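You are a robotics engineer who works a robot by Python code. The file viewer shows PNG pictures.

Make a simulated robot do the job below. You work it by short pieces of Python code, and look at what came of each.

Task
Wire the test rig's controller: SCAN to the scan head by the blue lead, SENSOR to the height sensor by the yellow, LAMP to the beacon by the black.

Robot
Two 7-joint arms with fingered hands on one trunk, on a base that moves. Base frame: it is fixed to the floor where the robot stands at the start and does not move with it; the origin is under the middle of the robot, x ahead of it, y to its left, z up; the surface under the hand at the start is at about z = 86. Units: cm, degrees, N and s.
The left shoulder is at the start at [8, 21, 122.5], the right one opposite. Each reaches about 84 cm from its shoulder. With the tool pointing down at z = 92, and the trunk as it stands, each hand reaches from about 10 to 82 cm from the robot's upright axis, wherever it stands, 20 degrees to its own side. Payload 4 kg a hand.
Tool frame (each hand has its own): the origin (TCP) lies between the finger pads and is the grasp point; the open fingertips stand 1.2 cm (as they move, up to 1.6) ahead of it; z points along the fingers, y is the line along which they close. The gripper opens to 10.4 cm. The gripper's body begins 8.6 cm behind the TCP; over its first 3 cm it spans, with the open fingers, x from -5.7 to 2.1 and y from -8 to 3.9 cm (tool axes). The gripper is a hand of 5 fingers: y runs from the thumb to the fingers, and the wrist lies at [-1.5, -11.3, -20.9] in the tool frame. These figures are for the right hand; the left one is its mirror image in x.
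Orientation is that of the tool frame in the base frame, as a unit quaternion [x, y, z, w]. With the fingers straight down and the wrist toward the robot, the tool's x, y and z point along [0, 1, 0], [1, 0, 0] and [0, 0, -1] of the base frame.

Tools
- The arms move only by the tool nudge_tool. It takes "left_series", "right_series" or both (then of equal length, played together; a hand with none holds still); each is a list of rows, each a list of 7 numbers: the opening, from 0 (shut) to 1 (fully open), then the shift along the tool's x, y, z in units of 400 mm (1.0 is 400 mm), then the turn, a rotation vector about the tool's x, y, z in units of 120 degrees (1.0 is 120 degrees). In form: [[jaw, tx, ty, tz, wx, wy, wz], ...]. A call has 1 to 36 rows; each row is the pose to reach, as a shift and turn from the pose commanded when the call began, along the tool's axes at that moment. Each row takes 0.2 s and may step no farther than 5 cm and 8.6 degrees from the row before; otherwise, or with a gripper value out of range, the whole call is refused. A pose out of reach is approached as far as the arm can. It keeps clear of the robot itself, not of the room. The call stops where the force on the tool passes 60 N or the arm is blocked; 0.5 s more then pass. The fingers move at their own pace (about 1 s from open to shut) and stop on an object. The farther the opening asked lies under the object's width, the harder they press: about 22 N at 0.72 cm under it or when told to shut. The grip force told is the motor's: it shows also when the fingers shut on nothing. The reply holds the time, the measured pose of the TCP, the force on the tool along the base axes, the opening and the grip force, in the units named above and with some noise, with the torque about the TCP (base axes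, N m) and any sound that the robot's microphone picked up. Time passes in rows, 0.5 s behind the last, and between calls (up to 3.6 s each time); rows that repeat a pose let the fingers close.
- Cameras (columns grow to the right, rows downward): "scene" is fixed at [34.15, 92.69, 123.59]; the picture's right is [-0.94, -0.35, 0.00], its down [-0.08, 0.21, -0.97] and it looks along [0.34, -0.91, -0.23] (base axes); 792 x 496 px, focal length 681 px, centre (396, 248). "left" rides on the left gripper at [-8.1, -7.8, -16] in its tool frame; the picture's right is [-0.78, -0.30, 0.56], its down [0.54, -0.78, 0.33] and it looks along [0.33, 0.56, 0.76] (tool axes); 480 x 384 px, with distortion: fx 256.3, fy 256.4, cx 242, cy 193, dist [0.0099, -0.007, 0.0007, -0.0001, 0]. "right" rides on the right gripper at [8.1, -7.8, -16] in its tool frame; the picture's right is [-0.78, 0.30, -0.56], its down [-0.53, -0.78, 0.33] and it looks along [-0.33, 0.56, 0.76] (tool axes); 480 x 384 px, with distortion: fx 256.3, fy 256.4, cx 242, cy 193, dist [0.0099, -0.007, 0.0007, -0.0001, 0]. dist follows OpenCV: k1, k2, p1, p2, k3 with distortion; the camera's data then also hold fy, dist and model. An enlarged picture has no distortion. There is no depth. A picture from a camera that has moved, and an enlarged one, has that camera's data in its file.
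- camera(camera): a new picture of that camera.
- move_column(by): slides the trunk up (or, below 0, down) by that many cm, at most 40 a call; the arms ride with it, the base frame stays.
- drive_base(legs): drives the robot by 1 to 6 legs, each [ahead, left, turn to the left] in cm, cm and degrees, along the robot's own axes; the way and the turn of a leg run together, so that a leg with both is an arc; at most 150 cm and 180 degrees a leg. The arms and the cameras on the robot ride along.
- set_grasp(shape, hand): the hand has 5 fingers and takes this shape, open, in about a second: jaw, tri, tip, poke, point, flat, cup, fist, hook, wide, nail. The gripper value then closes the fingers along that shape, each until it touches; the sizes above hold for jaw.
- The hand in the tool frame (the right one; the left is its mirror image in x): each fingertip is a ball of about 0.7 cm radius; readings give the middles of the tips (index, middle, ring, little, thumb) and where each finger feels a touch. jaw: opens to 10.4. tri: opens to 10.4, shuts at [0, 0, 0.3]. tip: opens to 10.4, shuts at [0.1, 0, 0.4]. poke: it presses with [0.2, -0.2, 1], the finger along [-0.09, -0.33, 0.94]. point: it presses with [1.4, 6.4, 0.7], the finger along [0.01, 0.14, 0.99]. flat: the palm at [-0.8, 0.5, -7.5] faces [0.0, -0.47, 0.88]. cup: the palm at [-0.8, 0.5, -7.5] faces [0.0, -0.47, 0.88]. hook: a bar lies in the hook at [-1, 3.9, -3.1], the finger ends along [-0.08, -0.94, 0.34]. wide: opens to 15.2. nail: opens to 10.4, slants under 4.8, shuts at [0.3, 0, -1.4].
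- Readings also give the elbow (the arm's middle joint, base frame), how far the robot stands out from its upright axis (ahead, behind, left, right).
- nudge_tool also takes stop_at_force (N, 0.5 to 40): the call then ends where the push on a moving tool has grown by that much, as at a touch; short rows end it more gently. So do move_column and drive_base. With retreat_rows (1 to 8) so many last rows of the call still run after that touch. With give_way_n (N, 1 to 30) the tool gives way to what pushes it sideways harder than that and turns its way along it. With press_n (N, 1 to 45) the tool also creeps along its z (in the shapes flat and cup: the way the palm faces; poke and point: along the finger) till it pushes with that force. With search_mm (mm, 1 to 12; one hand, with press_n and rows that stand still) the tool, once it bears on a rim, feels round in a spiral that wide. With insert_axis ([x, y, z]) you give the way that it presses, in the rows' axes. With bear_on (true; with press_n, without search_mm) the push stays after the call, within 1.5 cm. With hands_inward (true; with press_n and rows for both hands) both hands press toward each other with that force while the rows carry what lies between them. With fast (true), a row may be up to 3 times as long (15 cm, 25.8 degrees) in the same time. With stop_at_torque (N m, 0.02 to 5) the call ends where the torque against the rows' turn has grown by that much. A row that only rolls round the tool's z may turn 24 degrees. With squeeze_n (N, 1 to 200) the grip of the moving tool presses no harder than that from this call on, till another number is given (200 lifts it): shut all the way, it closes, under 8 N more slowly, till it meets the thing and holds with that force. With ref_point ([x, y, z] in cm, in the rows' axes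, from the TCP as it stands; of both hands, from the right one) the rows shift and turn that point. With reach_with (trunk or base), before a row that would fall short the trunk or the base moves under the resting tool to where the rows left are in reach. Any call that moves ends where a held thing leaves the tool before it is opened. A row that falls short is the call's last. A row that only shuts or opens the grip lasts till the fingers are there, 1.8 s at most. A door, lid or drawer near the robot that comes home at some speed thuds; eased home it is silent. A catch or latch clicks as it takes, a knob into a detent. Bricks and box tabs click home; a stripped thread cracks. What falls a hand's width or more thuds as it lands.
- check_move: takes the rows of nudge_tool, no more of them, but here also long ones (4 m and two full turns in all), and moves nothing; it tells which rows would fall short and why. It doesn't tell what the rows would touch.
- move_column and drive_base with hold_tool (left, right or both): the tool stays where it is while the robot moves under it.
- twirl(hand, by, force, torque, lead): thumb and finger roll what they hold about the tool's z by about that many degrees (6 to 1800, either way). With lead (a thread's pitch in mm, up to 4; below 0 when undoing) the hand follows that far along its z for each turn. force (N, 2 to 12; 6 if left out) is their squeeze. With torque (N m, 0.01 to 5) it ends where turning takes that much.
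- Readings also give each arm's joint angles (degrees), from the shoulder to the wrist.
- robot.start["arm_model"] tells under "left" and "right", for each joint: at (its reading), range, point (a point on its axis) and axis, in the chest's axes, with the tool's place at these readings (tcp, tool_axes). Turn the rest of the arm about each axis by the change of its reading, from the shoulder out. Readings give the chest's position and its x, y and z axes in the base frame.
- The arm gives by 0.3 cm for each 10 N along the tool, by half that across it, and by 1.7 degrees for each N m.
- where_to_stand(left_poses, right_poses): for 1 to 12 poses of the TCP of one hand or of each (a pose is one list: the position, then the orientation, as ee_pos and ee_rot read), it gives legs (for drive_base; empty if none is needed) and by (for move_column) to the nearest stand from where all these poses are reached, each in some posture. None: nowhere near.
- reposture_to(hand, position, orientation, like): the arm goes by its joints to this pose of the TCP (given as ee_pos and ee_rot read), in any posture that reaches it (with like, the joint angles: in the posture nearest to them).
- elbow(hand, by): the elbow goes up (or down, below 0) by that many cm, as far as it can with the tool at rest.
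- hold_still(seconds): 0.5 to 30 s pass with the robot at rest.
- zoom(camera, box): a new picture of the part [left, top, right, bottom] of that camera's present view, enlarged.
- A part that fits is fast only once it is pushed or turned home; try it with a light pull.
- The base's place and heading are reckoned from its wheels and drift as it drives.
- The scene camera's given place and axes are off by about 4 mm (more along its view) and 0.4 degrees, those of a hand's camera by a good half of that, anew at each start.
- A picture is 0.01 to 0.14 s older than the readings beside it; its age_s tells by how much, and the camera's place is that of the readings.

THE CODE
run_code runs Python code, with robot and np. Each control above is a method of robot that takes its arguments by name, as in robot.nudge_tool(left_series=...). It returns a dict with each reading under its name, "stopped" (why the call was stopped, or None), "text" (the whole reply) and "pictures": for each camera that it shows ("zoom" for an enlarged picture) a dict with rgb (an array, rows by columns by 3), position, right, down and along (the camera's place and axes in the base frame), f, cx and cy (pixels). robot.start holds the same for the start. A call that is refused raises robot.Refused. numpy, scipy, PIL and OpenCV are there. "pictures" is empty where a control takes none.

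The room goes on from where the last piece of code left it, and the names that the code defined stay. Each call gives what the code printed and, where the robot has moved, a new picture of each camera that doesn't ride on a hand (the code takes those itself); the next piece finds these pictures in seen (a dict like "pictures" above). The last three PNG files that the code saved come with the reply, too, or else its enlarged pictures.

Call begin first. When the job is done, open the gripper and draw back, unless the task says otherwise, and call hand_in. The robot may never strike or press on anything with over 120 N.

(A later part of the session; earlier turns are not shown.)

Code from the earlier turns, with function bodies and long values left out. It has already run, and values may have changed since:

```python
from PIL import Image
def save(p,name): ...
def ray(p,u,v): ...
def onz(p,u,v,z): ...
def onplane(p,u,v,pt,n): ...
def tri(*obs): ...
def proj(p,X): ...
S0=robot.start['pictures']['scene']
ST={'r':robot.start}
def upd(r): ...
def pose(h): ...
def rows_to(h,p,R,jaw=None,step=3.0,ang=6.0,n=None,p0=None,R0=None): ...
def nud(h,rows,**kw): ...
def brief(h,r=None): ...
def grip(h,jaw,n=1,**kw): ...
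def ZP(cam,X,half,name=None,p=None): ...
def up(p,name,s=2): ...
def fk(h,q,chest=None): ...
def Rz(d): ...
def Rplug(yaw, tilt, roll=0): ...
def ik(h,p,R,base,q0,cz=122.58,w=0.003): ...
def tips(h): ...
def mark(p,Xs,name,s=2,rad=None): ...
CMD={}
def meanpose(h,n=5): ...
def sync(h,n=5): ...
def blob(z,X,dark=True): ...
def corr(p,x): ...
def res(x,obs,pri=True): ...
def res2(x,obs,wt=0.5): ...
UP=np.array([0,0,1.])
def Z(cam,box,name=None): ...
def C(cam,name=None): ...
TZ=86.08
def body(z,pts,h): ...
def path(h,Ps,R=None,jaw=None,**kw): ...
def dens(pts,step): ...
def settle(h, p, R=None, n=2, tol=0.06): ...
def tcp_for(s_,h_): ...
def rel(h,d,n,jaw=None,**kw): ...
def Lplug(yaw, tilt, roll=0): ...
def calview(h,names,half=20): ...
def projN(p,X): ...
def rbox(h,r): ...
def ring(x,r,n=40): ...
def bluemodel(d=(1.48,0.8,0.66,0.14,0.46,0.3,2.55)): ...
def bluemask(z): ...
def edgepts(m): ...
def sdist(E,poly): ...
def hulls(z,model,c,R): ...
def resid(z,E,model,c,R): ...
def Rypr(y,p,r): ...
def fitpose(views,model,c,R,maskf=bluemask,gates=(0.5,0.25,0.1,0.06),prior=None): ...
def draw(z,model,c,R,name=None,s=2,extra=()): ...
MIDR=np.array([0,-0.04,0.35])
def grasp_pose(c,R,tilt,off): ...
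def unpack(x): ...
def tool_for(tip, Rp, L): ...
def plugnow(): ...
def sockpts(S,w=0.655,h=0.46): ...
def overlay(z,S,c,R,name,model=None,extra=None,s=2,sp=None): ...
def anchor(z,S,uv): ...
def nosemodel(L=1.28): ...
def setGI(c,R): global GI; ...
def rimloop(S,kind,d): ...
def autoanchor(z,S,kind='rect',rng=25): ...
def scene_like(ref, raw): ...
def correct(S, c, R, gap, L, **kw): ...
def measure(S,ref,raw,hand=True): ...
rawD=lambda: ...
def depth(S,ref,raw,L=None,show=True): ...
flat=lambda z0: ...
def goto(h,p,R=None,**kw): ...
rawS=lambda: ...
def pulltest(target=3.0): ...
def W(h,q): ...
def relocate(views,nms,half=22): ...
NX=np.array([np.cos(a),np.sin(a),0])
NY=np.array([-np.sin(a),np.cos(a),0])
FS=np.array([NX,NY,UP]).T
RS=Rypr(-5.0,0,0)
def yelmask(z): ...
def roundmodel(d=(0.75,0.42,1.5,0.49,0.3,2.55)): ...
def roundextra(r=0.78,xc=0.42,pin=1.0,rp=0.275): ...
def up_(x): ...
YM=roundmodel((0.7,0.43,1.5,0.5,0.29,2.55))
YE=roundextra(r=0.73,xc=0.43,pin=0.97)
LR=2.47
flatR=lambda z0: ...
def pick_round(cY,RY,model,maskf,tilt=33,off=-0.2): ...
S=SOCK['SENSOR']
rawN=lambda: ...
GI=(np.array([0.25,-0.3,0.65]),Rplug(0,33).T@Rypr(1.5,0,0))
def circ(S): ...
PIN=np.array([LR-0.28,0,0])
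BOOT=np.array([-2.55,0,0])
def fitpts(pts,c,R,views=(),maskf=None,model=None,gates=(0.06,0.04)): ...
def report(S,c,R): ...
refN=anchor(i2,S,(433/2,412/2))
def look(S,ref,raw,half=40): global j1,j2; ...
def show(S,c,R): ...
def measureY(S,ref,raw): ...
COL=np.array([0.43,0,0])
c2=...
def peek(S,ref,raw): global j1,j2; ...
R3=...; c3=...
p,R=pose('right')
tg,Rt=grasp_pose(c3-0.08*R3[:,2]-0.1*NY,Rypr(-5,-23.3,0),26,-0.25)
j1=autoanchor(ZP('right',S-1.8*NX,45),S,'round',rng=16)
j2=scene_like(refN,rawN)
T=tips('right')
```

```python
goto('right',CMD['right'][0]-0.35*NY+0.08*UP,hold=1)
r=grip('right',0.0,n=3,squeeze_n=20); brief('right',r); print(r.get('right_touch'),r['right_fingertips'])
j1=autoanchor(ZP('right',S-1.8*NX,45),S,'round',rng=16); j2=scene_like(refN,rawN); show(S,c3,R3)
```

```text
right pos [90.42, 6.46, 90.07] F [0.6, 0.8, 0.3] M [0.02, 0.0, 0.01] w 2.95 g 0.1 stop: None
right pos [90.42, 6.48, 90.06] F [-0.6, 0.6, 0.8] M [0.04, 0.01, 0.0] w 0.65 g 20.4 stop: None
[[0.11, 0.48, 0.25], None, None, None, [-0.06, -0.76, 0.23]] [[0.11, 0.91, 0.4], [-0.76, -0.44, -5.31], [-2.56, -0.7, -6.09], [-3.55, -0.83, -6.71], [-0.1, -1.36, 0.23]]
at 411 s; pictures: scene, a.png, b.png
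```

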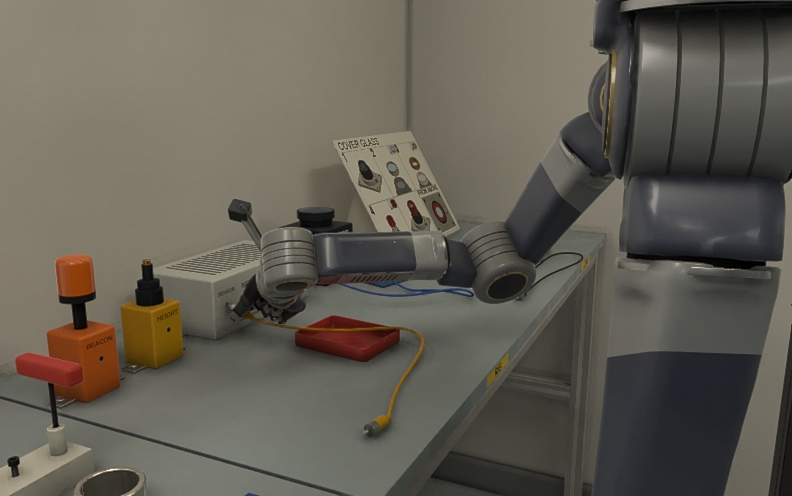

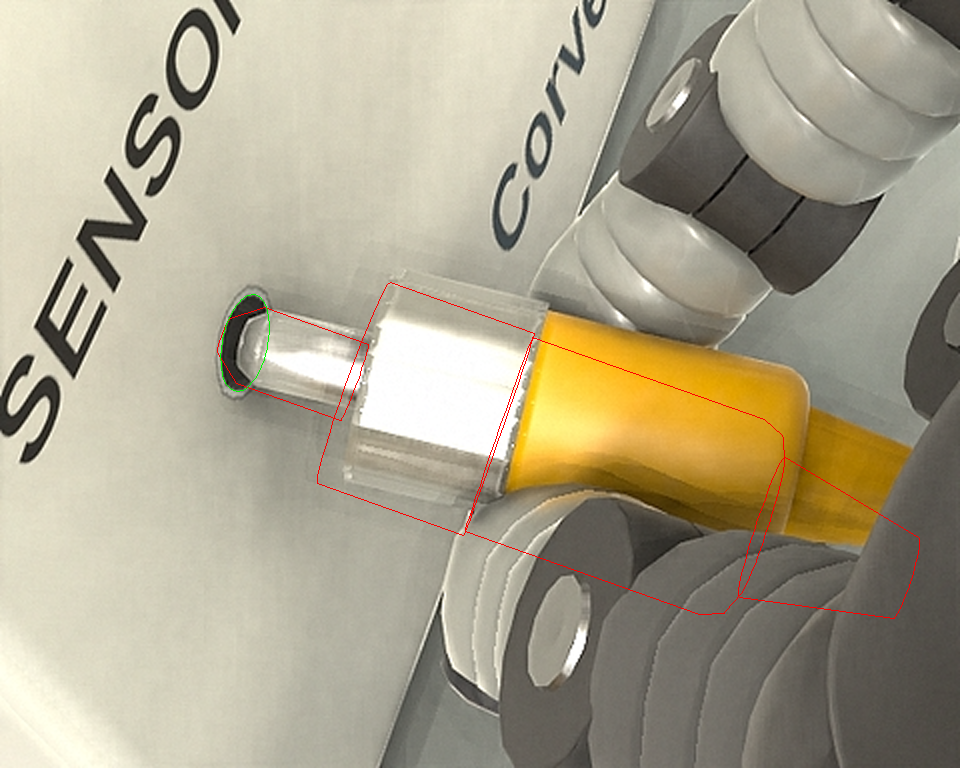

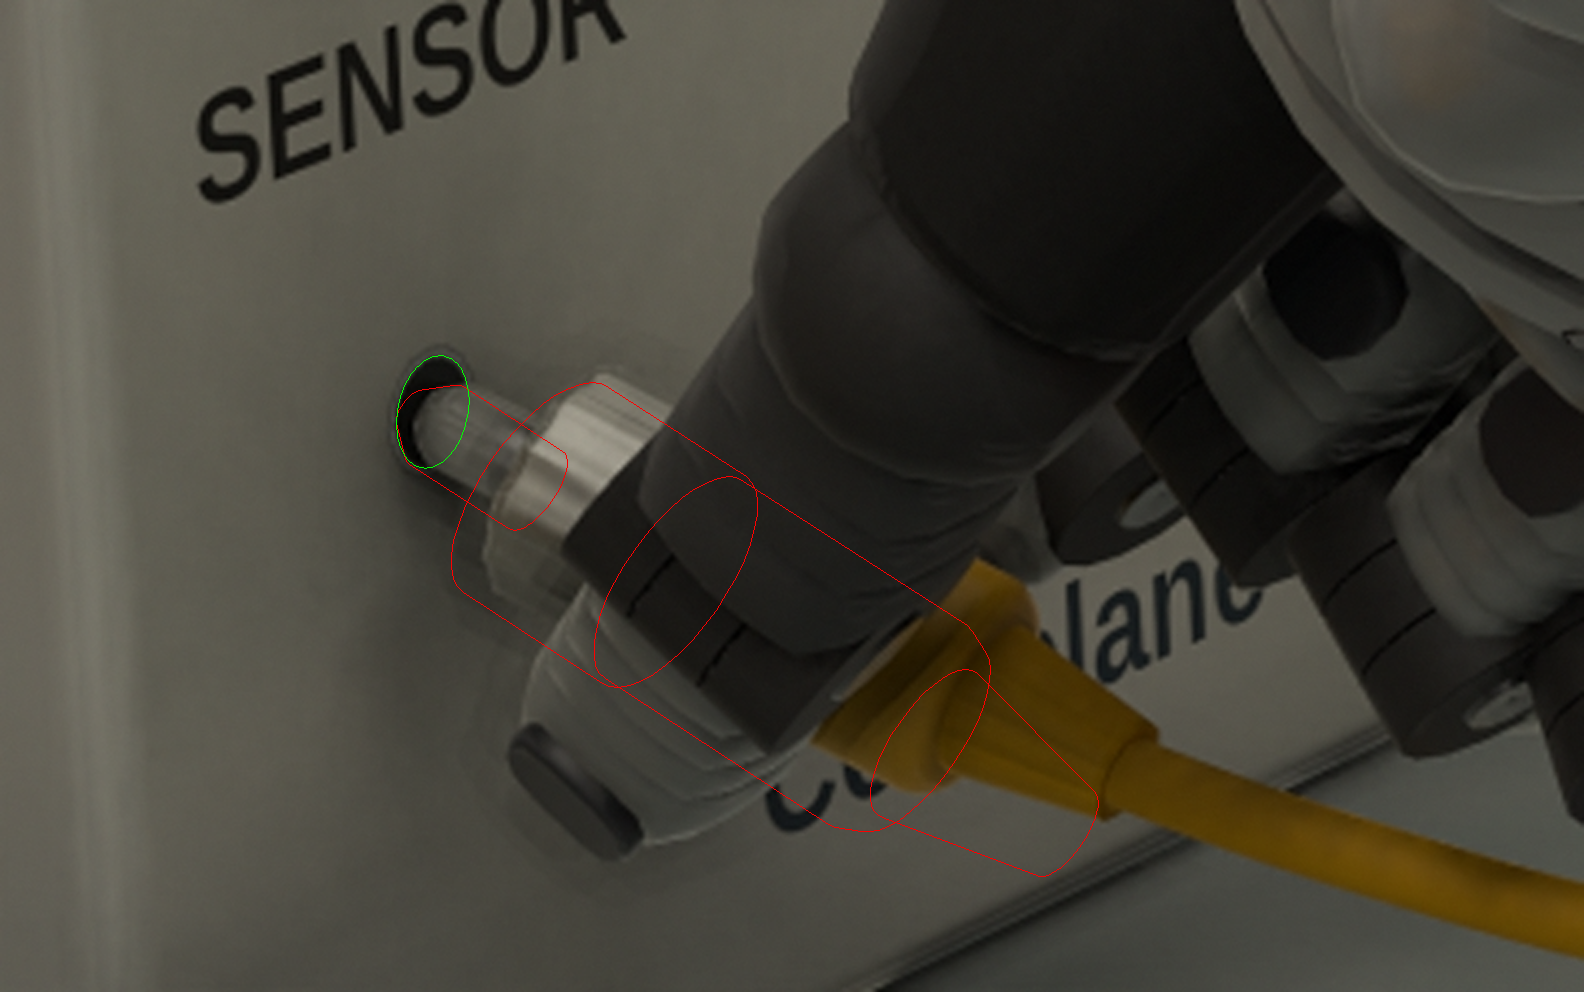

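```python
c3,R3=fitpts([(j1,PIN,(280/2,352/2)),(j1,COL,(526/2,405/2)),(j2,BOOT,(1133/2,778/2)),(j2,PIN,(455/2,428/2))],c3,R3,[j1,j2],yelmask,YM)
report(S,c3,R3); setGI(c3,R3); print(GI[0])
goto('right',CMD['right'][0]-R3[:,0]*0.7,step=0.2,hold=1)
c3,R3=plugnow()
p1,R1_=tool_for(S-0.8*NX,RS,LR); goto('right',p1,R1_,step=0.3,ang=2.5,hold=4); print(ST['r']['right_joint angles'])
c,R=plugnow(); j1=ZP('right',S-1.5*NX,42); j2=scene_like(refN,rawN); show(S,c,R)
```

```text
pts fit [  2.   -21.08  -0.  ] res 0.042
fit [90.82  6.76 90.14] ypr [  1.72 -21.     0.22] n [164, 145] rms 0.017
tip rel [0.06 0.   0.02] ypr rel [  6.72 -21.     0.22]
[ 0.3  -0.31  0.23]
right pos [89.92, 6.39, 89.83] F [-0.2, 0.3, 0.7] M [-0.03, -0.02, 0.0] w 0.62 g 20.0 stop: None
right pos [89.36, 6.91, 91.03] F [0.4, -1.0, -0.4] M [0.03, 0.02, 0.0] w 0.62 g 19.9 stop: None
[10.7, 52.9, -51.7, 58.9, -8.7, -107.4, 137.2]
at 415 s; pictures: scene, a.png, b.png
```

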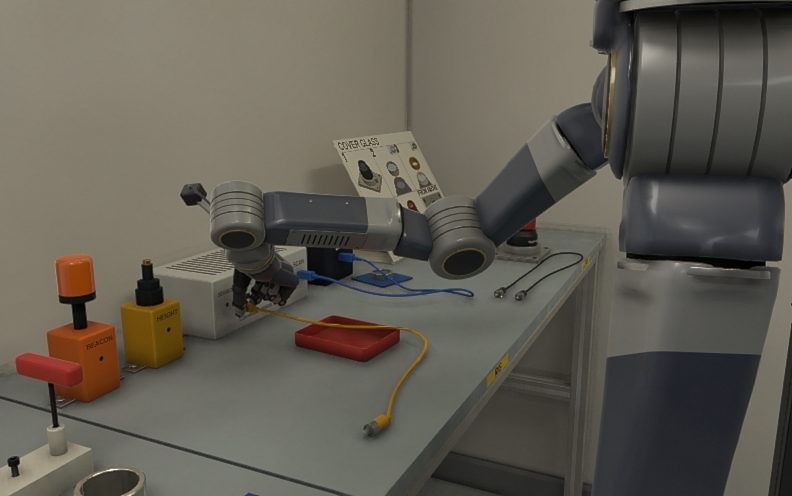

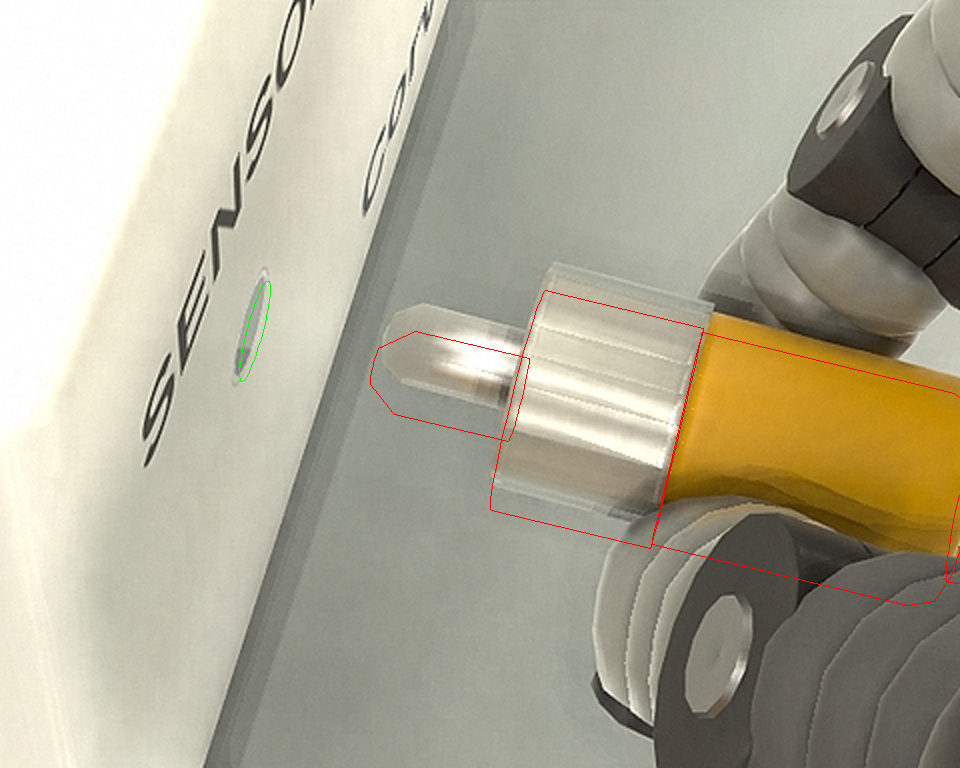

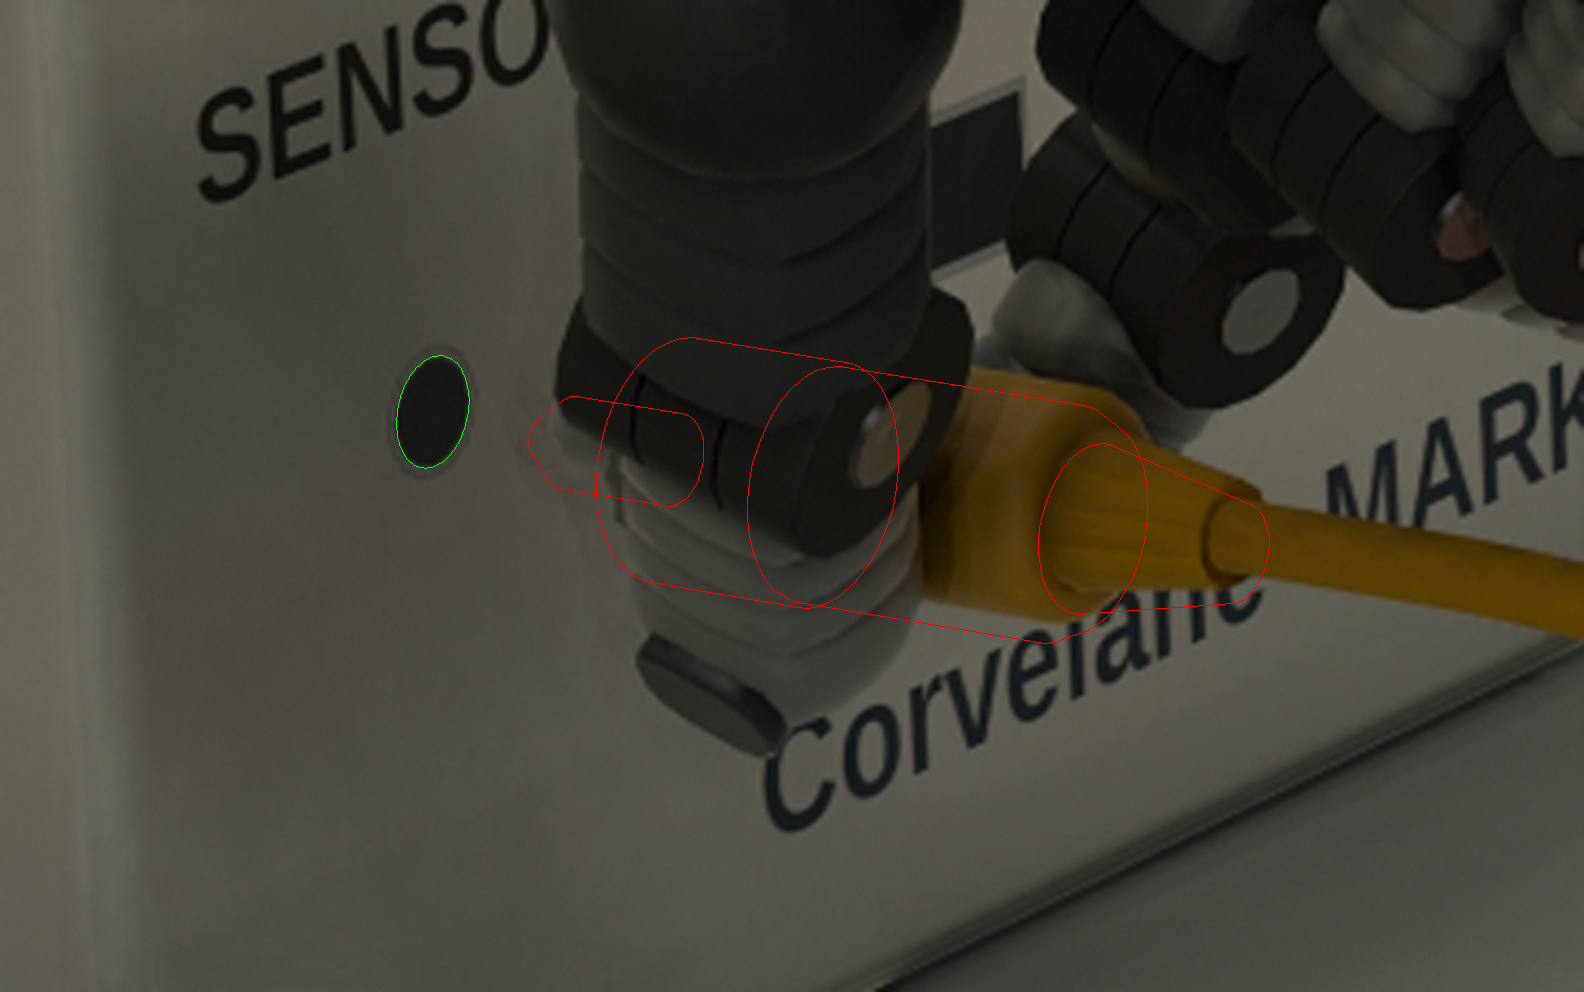

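```python
j1=anchor(j1,S,(250/2,327/2))
c2,R2=fitpts([(j1,PIN,(421/2,346/2)),(j1,COL,(688/2,418/2)),(j2,BOOT,(1235/2,536/2)),(j2,PIN,(590/2,428/2))],c,R,[j1,j2],yelmask,YM)
report(S,c2,R2); setGI(c2,R2)
correct(S,c2,R2,0.3,LR,stop_at_force=3)
c,R=plugnow(); j1=ZP('right',S-1.3*NX,40); j2=scene_like(refN,rawN); show(S,c,R)
```

```text
pts fit [-7.18  0.41 -0.  ] res 0.052
fit [89.74  7.06 91.07] ypr [-6.49 -0.48 -0.6 ] n [106, 171] rms 0.025
tip rel [-0.87 -0.13  0.09] ypr rel [-1.49 -0.48 -0.6 ]
right pos [89.91, 6.79, 90.96] F [1.0, 0.4, -0.5] M [-0.02, -0.01, 0.02] w 0.62 g 19.8 stop: None
at 417 s; pictures: scene, a.png, b.png
```

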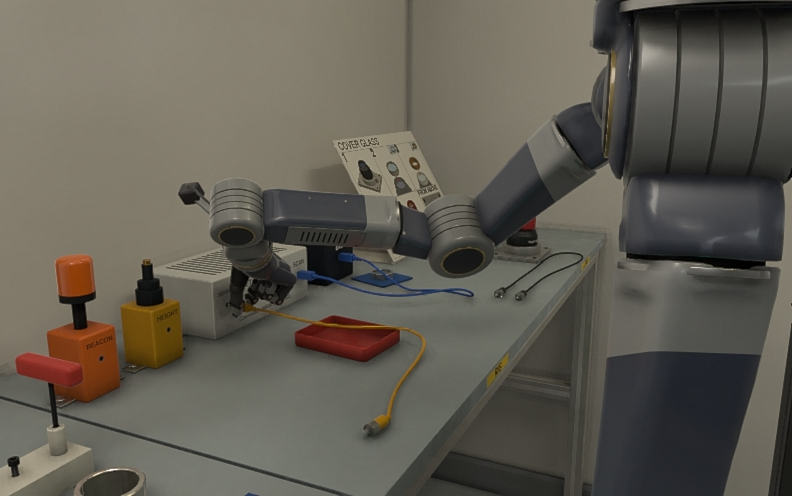

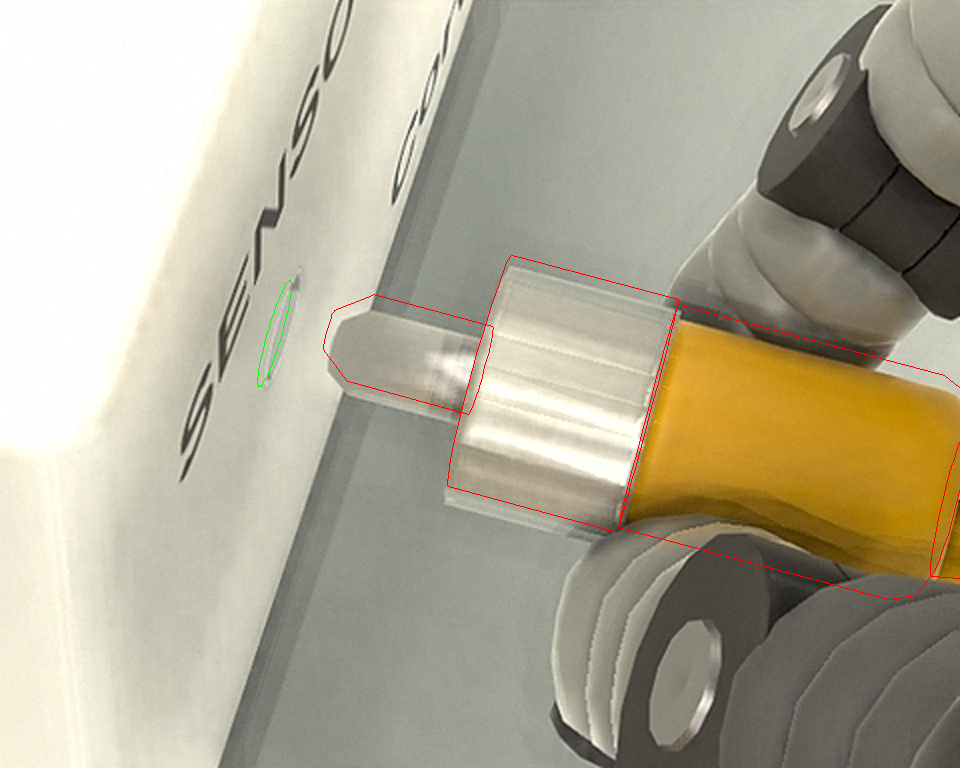

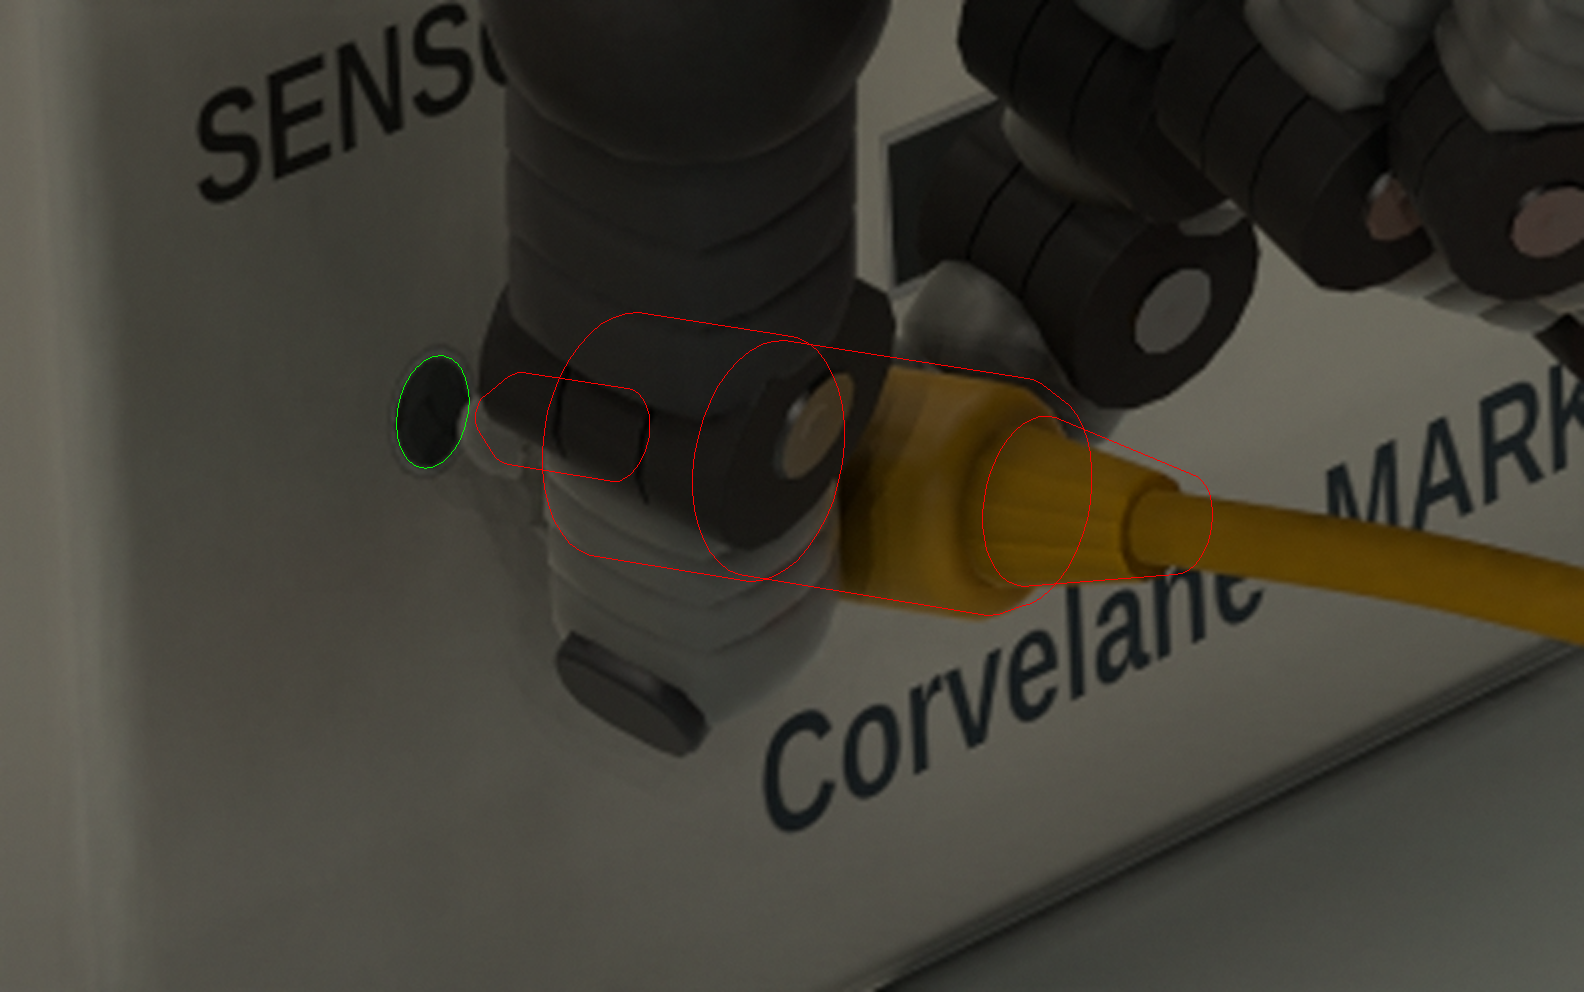

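```python
j1=anchor(j1,S,(283/2,329/2))
c2,R2=fitpts([(j1,PIN,(370/2,354/2)),(j1,COL,(652/2,428/2)),(j2,BOOT,(1155/2,528/2)),(j2,PIN,(505/2,432/2))],c,R,[j1,j2],yelmask,YM)
report(S,c2,R2); setGI(c2,R2); t=FS.T@(c2+R2[:,0]*LR-S)
r=rel('right',NX*(-0.05-t[0])-NY*t[1]-UP*t[2],3,stop_at_force=3)
def sceneY(S,ref,raw,lat=0.0):
    global j2
    c,R=plugnow(); j2=scene_like(ref,raw)
    c,R=fitpose([j2],YM,c,R,maskf=yelmask,gates=(0.3,0.12,0.05,0.03),prior=lambda cc,RR_:np.r_[RR_[2,1],2*((cc+RR_[:,0]*LR-S)@NY),3*RR_[:,0]@NY]); report(S,c,R); setGI(c,R); return c,R
r=rel('right',NX*0.4,6,stop_at_force=5)
c,R=sceneY(S,refN,rawN); j1=ZP('right',S-1.3*NX,40); show(S,c,R)
```

```text
pts fit [-5.9   1.03  0.  ] res 0.041
fit [90.31  7.08 91.01] ypr [-5.19  0.3   0.73] n [119, 170] rms 0.019
tip rel [-0.3  -0.   -0.01] ypr rel [-0.19  0.3   0.73]
right pos [90.04, 6.89, 90.96] F [0.5, -0.2, 0.0] M [0.01, 0.02, 0.02] w 0.62 g 19.8 stop: None
[[0.21, 0.6, 0.28], None, None, None, [0.17, -0.85, 0.18]]
right pos [90.56, 6.72, 90.94] F [-1.0, 0.3, 0.0] M [0.0, -0.01, 0.01] w 0.34 g 20.3 stop: None
[[0.14, 0.61, -1.65], None, None, None, None]
fit [90.16  7.08 91.22] ypr [-5.   -5.63  0.  ] n [40] rms 0.006
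tip rel [-0.45 -0.    0.46] ypr rel [ 0.   -5.63  0.  ]
at 419 s; pictures: scene, a.png, b.png
```

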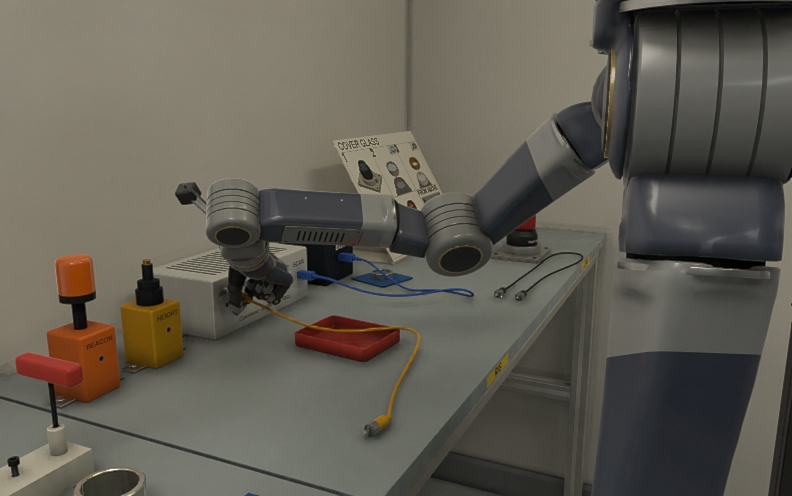

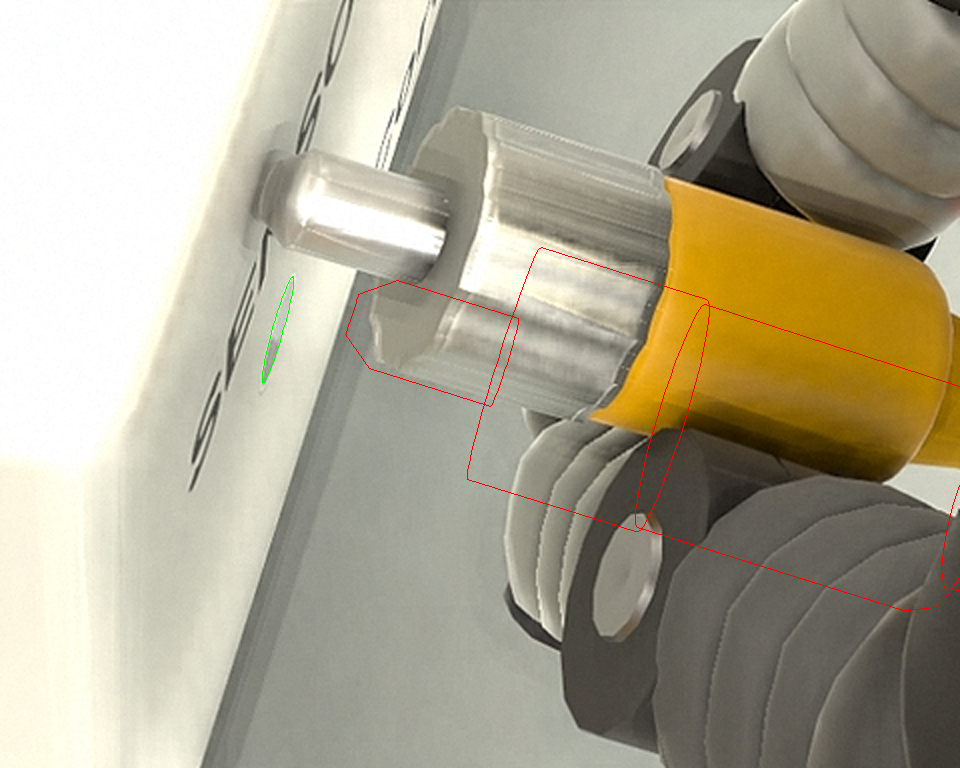

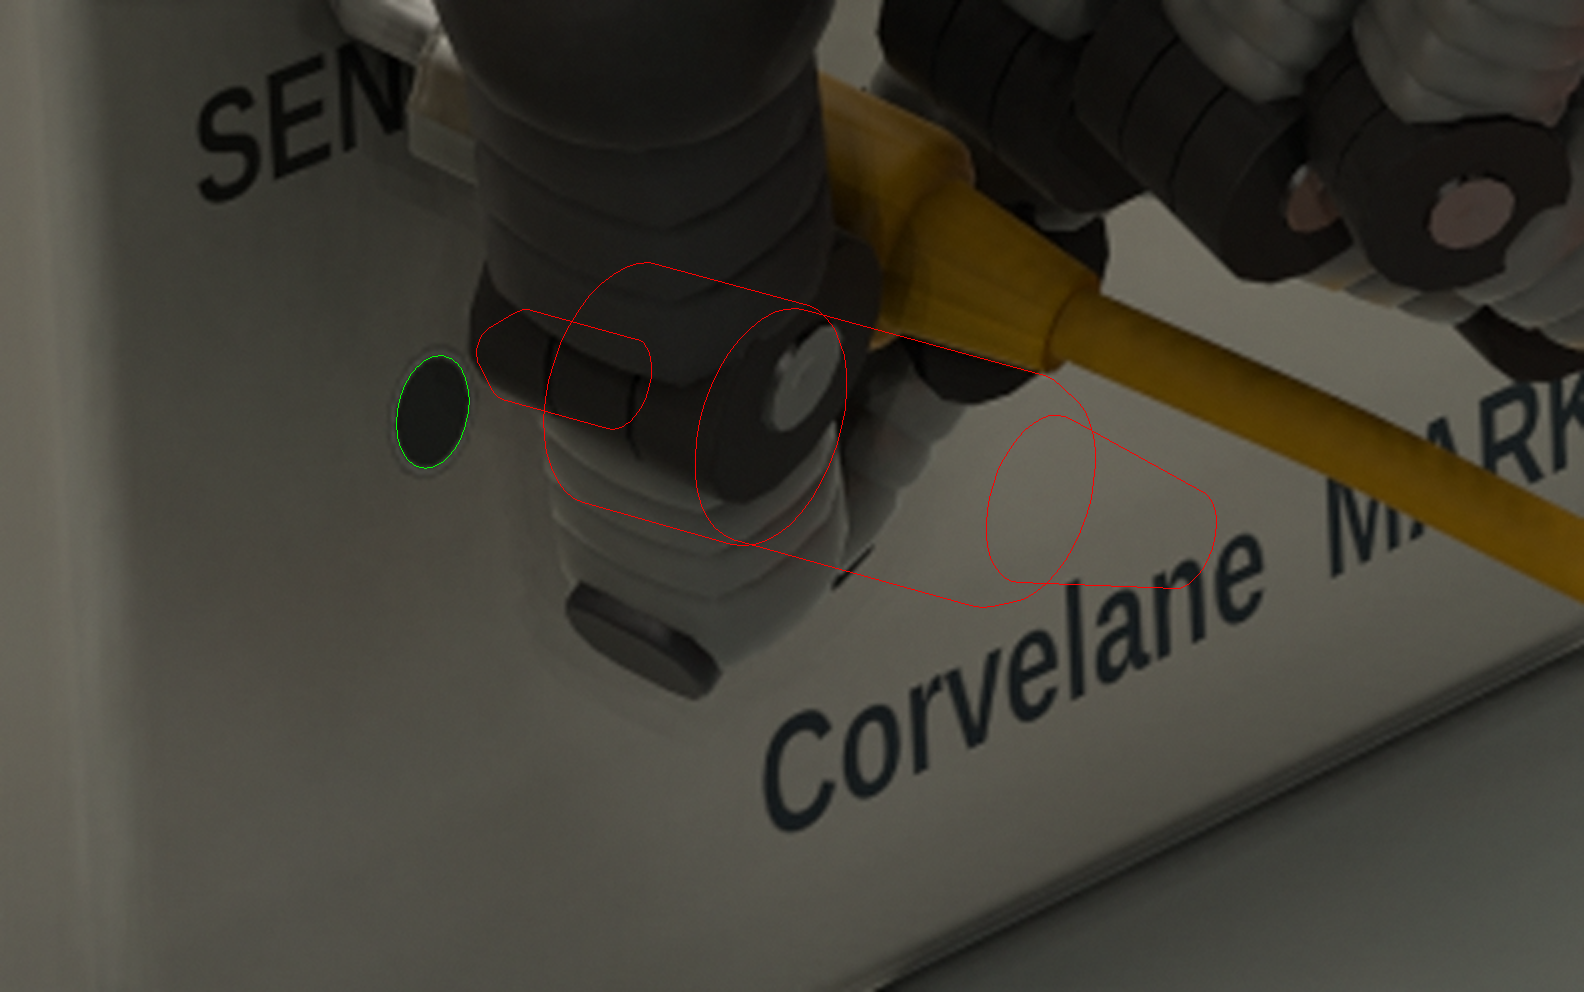

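```python
sync('right',1)
goto('right',CMD['right'][0]-1.5*NX-1.5*UP,step=0.25,hold=1)
ZP('scene',[88,8,89],60,'a.png',p=S0)
goto('right',[87.3,10.5,88.6],step=0.3,hold=1,stop_at_force=3)
ZP('scene',[88,10,88],60,'b.png',p=S0); up(C('right'),'c.png')
```

```text
right pos [89.02, 7.0, 89.43] F [-0.1, -0.2, -0.9] M [0.02, -0.02, -0.01] w 0.33 g 20.4 stop: None
right pos [87.31, 10.34, 88.64] F [-0.8, 0.6, 0.0] M [0.01, -0.01, -0.04] w 0.33 g 20.0 stop: None
at 425 s; pictures: scene, a.png, b.png, c.png
```

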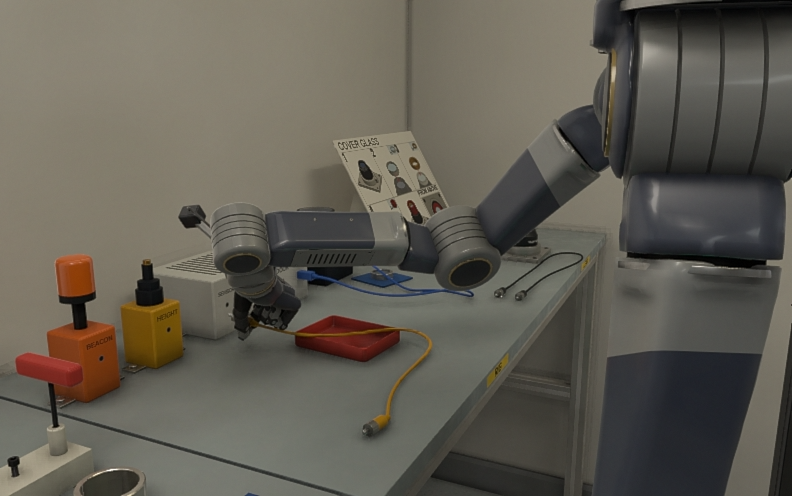

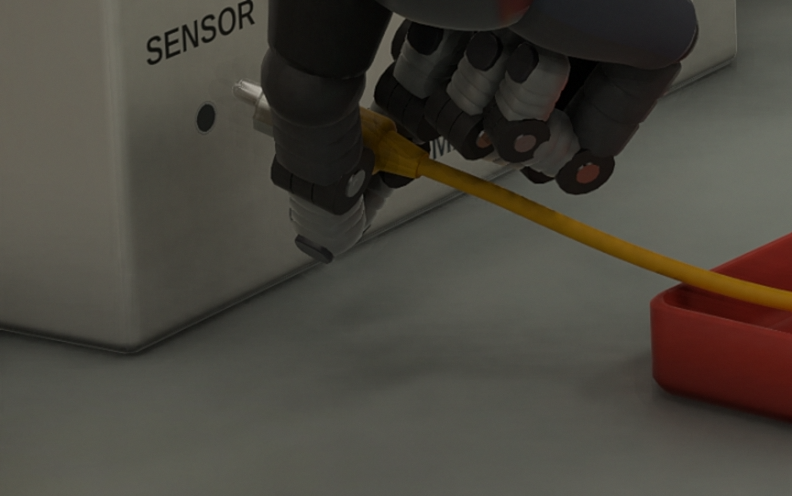

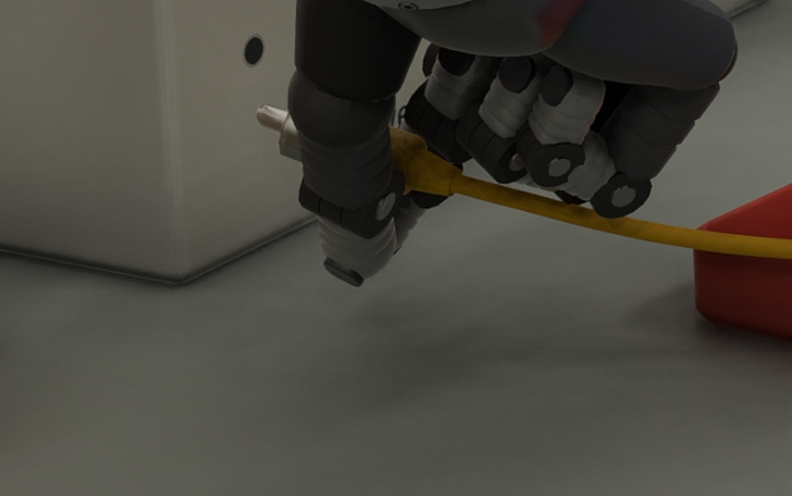

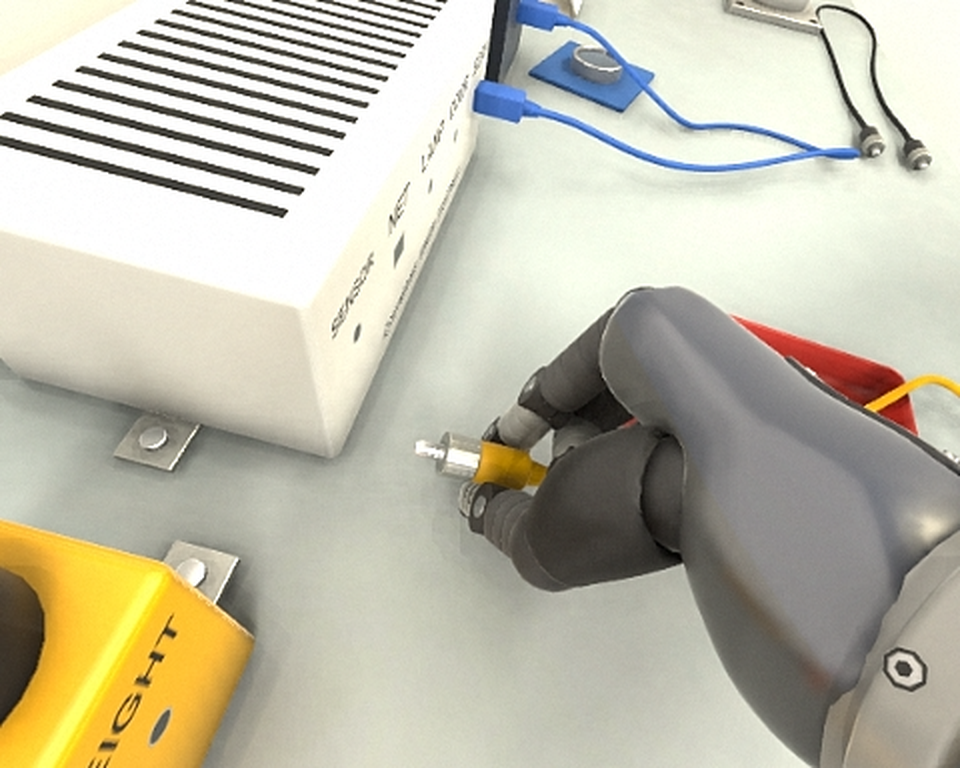

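```python
goto('right',[86.6,12.8,87.45],step=0.3,hold=1,stop_at_force=3)
nud('right',[[j,0,0,0,0,0,0] for j in np.linspace(0.03,0.25,16).tolist()])
goto('right',CMD['right'][0]+3*UP-1.5*NX,step=0.5,hold=3,jaw=0.28)
y1=ZP('right',[86.5,13,86.8],60); up(y1,'a.png'); ZP('scene',[85,12,87.5],60,'b.png',p=S0)
```

```text
right pos [86.5, 12.73, 87.33] F [-0.5, 0.4, -0.2] M [-0.01, -0.01, -0.03] w 0.33 g 20.0 stop: None
right pos [85.26, 12.91, 90.33] F [-0.6, 0.3, -0.9] M [0.0, 0.01, -0.01] w 3.1 g 0.1 stop: None
at 433 s; pictures: scene, a.png, b.png
```

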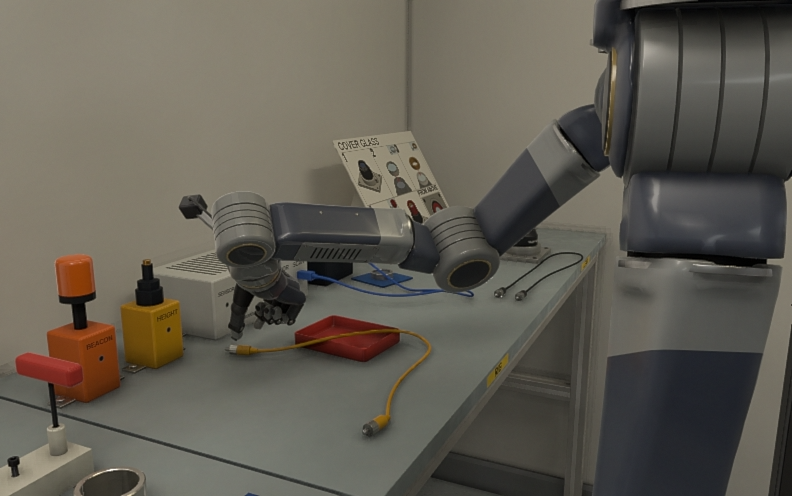

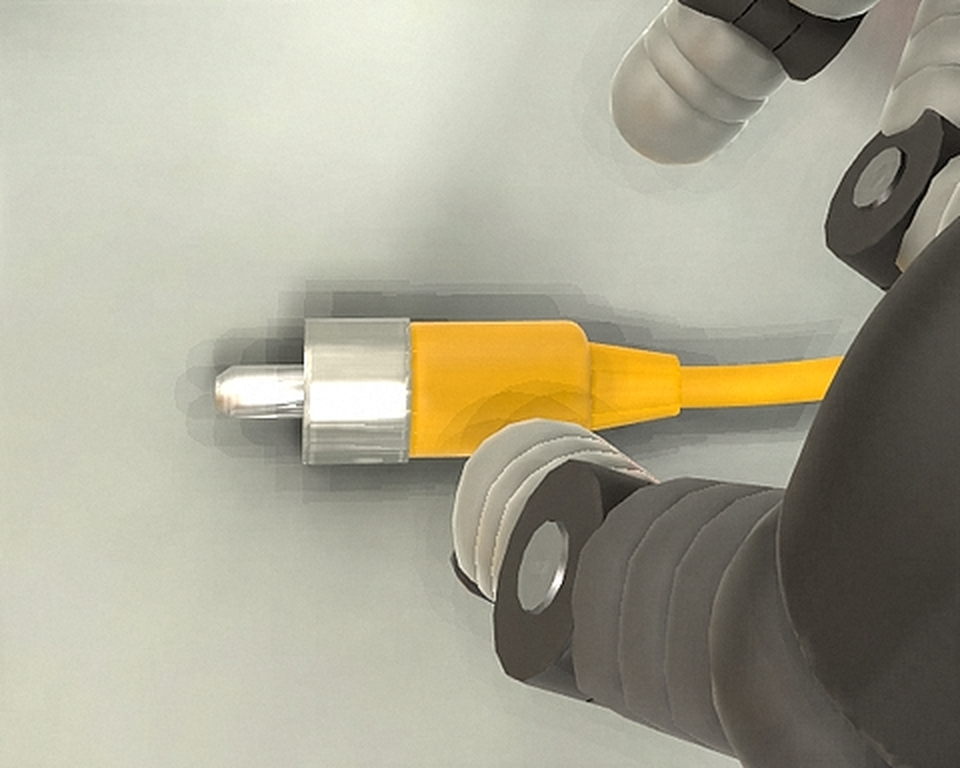

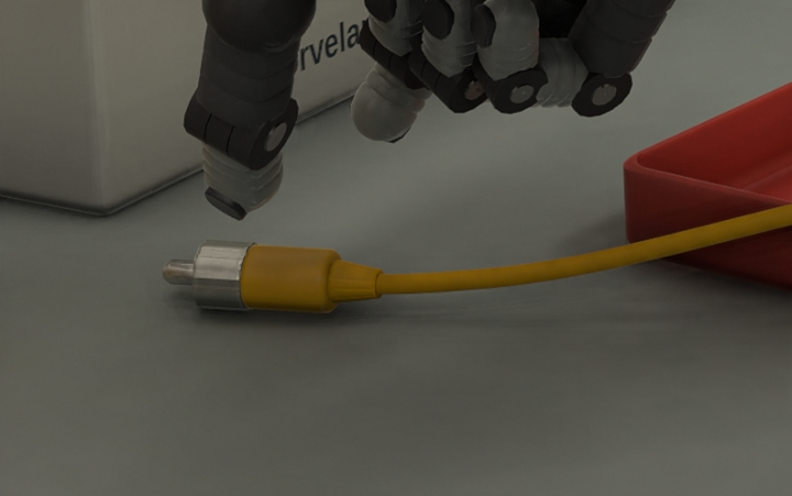

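```python
def init_round(z,tip,boot):
    A=onz(z,tip[0]/2,tip[1]/2,TZ+0.71); B=onz(z,boot[0]/2,boot[1]/2,TZ+0.71); d=(A-B)/np.linalg.norm(A-B); print('len',np.linalg.norm(A-B))
    return B+d*2.55,Rypr(np.degrees(np.arctan2(d[1],d[0])),0,0)
cY,RY=init_round(y1,(215,392),(683,385)); print(cY,RY[:,0])
def pick_round(cY,RY,model,maskf,tilt=26,off=-2.08,jaw=0.24,roll=1.5):
    yaw=np.degrees(np.arctan2(RY[1,0],RY[0,0])); RY=Rypr(yaw,0,0)
    c=np.array([cY[0],cY[1],TZ+0.9]); tg,Rt=grasp_pose(c,RY@Rypr(0,0,roll),tilt,off)
    goto('right',tg+2.0*UP,Rt,jaw=jaw,step=1.5,hold=1,quiet=True)
    goto('right',tg+0.5*UP,Rt,step=0.5,hold=4,stop_at_force=3,quiet=True)
    for i in range(3):
        z=ZP('right',cY-RY[:,0]*0.5,48); cY,RY2=fitpose([z],model,cY,RY,maskf=maskf,gates=(0.35,0.15,0.07,0.04),prior=flatR(TZ+0.71))
        p,R=pose('right'); d=RY.T@(p+R@MIDR-cY)-[off,-0.1,0]; d[2]=0; print('pinch off',d)
        if np.abs(d).max()<0.12: break
        goto('right',CMD['right'][0]-RY@d*0.8,Rt,hold=4,quiet=True)
    r=goto('right',CMD['right'][0]-1.1*UP,Rt,step=0.05,stop_at_force=2.5); print(r.get('right_touch'),'tips z',tips('right')[[0,4],2]-TZ)
    z=ZP('right',cY-RY[:,0]*0.5,48); cY,RY2=fitpose([z],model,cY,RY,maskf=maskf,gates=(0.35,0.15,0.07,0.04),prior=flatR(TZ+0.71))
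    p,R=pose('right'); print('pinch',RY.T@(p+R@MIDR-cY)); draw(z,model,cY,RY2,'a.png',extra=YE)
    ZP('scene',cY+[0,0,0.5],45,'b.png',p=S0)
    return cY,RY2
cY,RY=pick_round(cY,RY,YM,yelmask); print(ST['r']['right_joint angles'],ST['r']['right_elbow'])
```

```text
len 4.9751229188814134
[86.79 13.14 86.79] [0.98 0.2  0.  ]
fit [86.74 12.99 86.8 ] ypr [11.09  1.62  0.08] n [231] rms 0.016
pinch off [0.18 0.32 0.  ]
fit [86.88 13.11 86.8 ] ypr [11.15  1.51  0.38] n [235] rms 0.016
pinch off [-0.23  0.03  0.  ]
fit [86.76 13.05 86.8 ] ypr [11.23  1.39  0.43] n [235] rms 0.016
pinch off [ 0.22 -0.    0.  ]
right pos [84.49, 12.51, 87.36] F [-0.2, 0.1, 0.0] M [-0.01, -0.01, -0.01] w 2.53 g 0.1 stop: stopped in row 14 (right hand): the force on the tool changed by as much as was asked; the commanded pose now lies on the row's line, as far along as the tool got
  ERR [-0.05  0.17  0.67] 0.3
None tips z [0.85 1.05]
fit [86.8  12.98 86.81] ypr [11.42  1.09  0.2 ] n [239] rms 0.016
pinch [-2.2   0.05  0.23]
[20.8, 40.3, -61.4, 80.0, -8.6, -99.5, 125.6] [52.35, -0.75, 98.98]
at 442 s; pictures: scene, a.png, b.png
```

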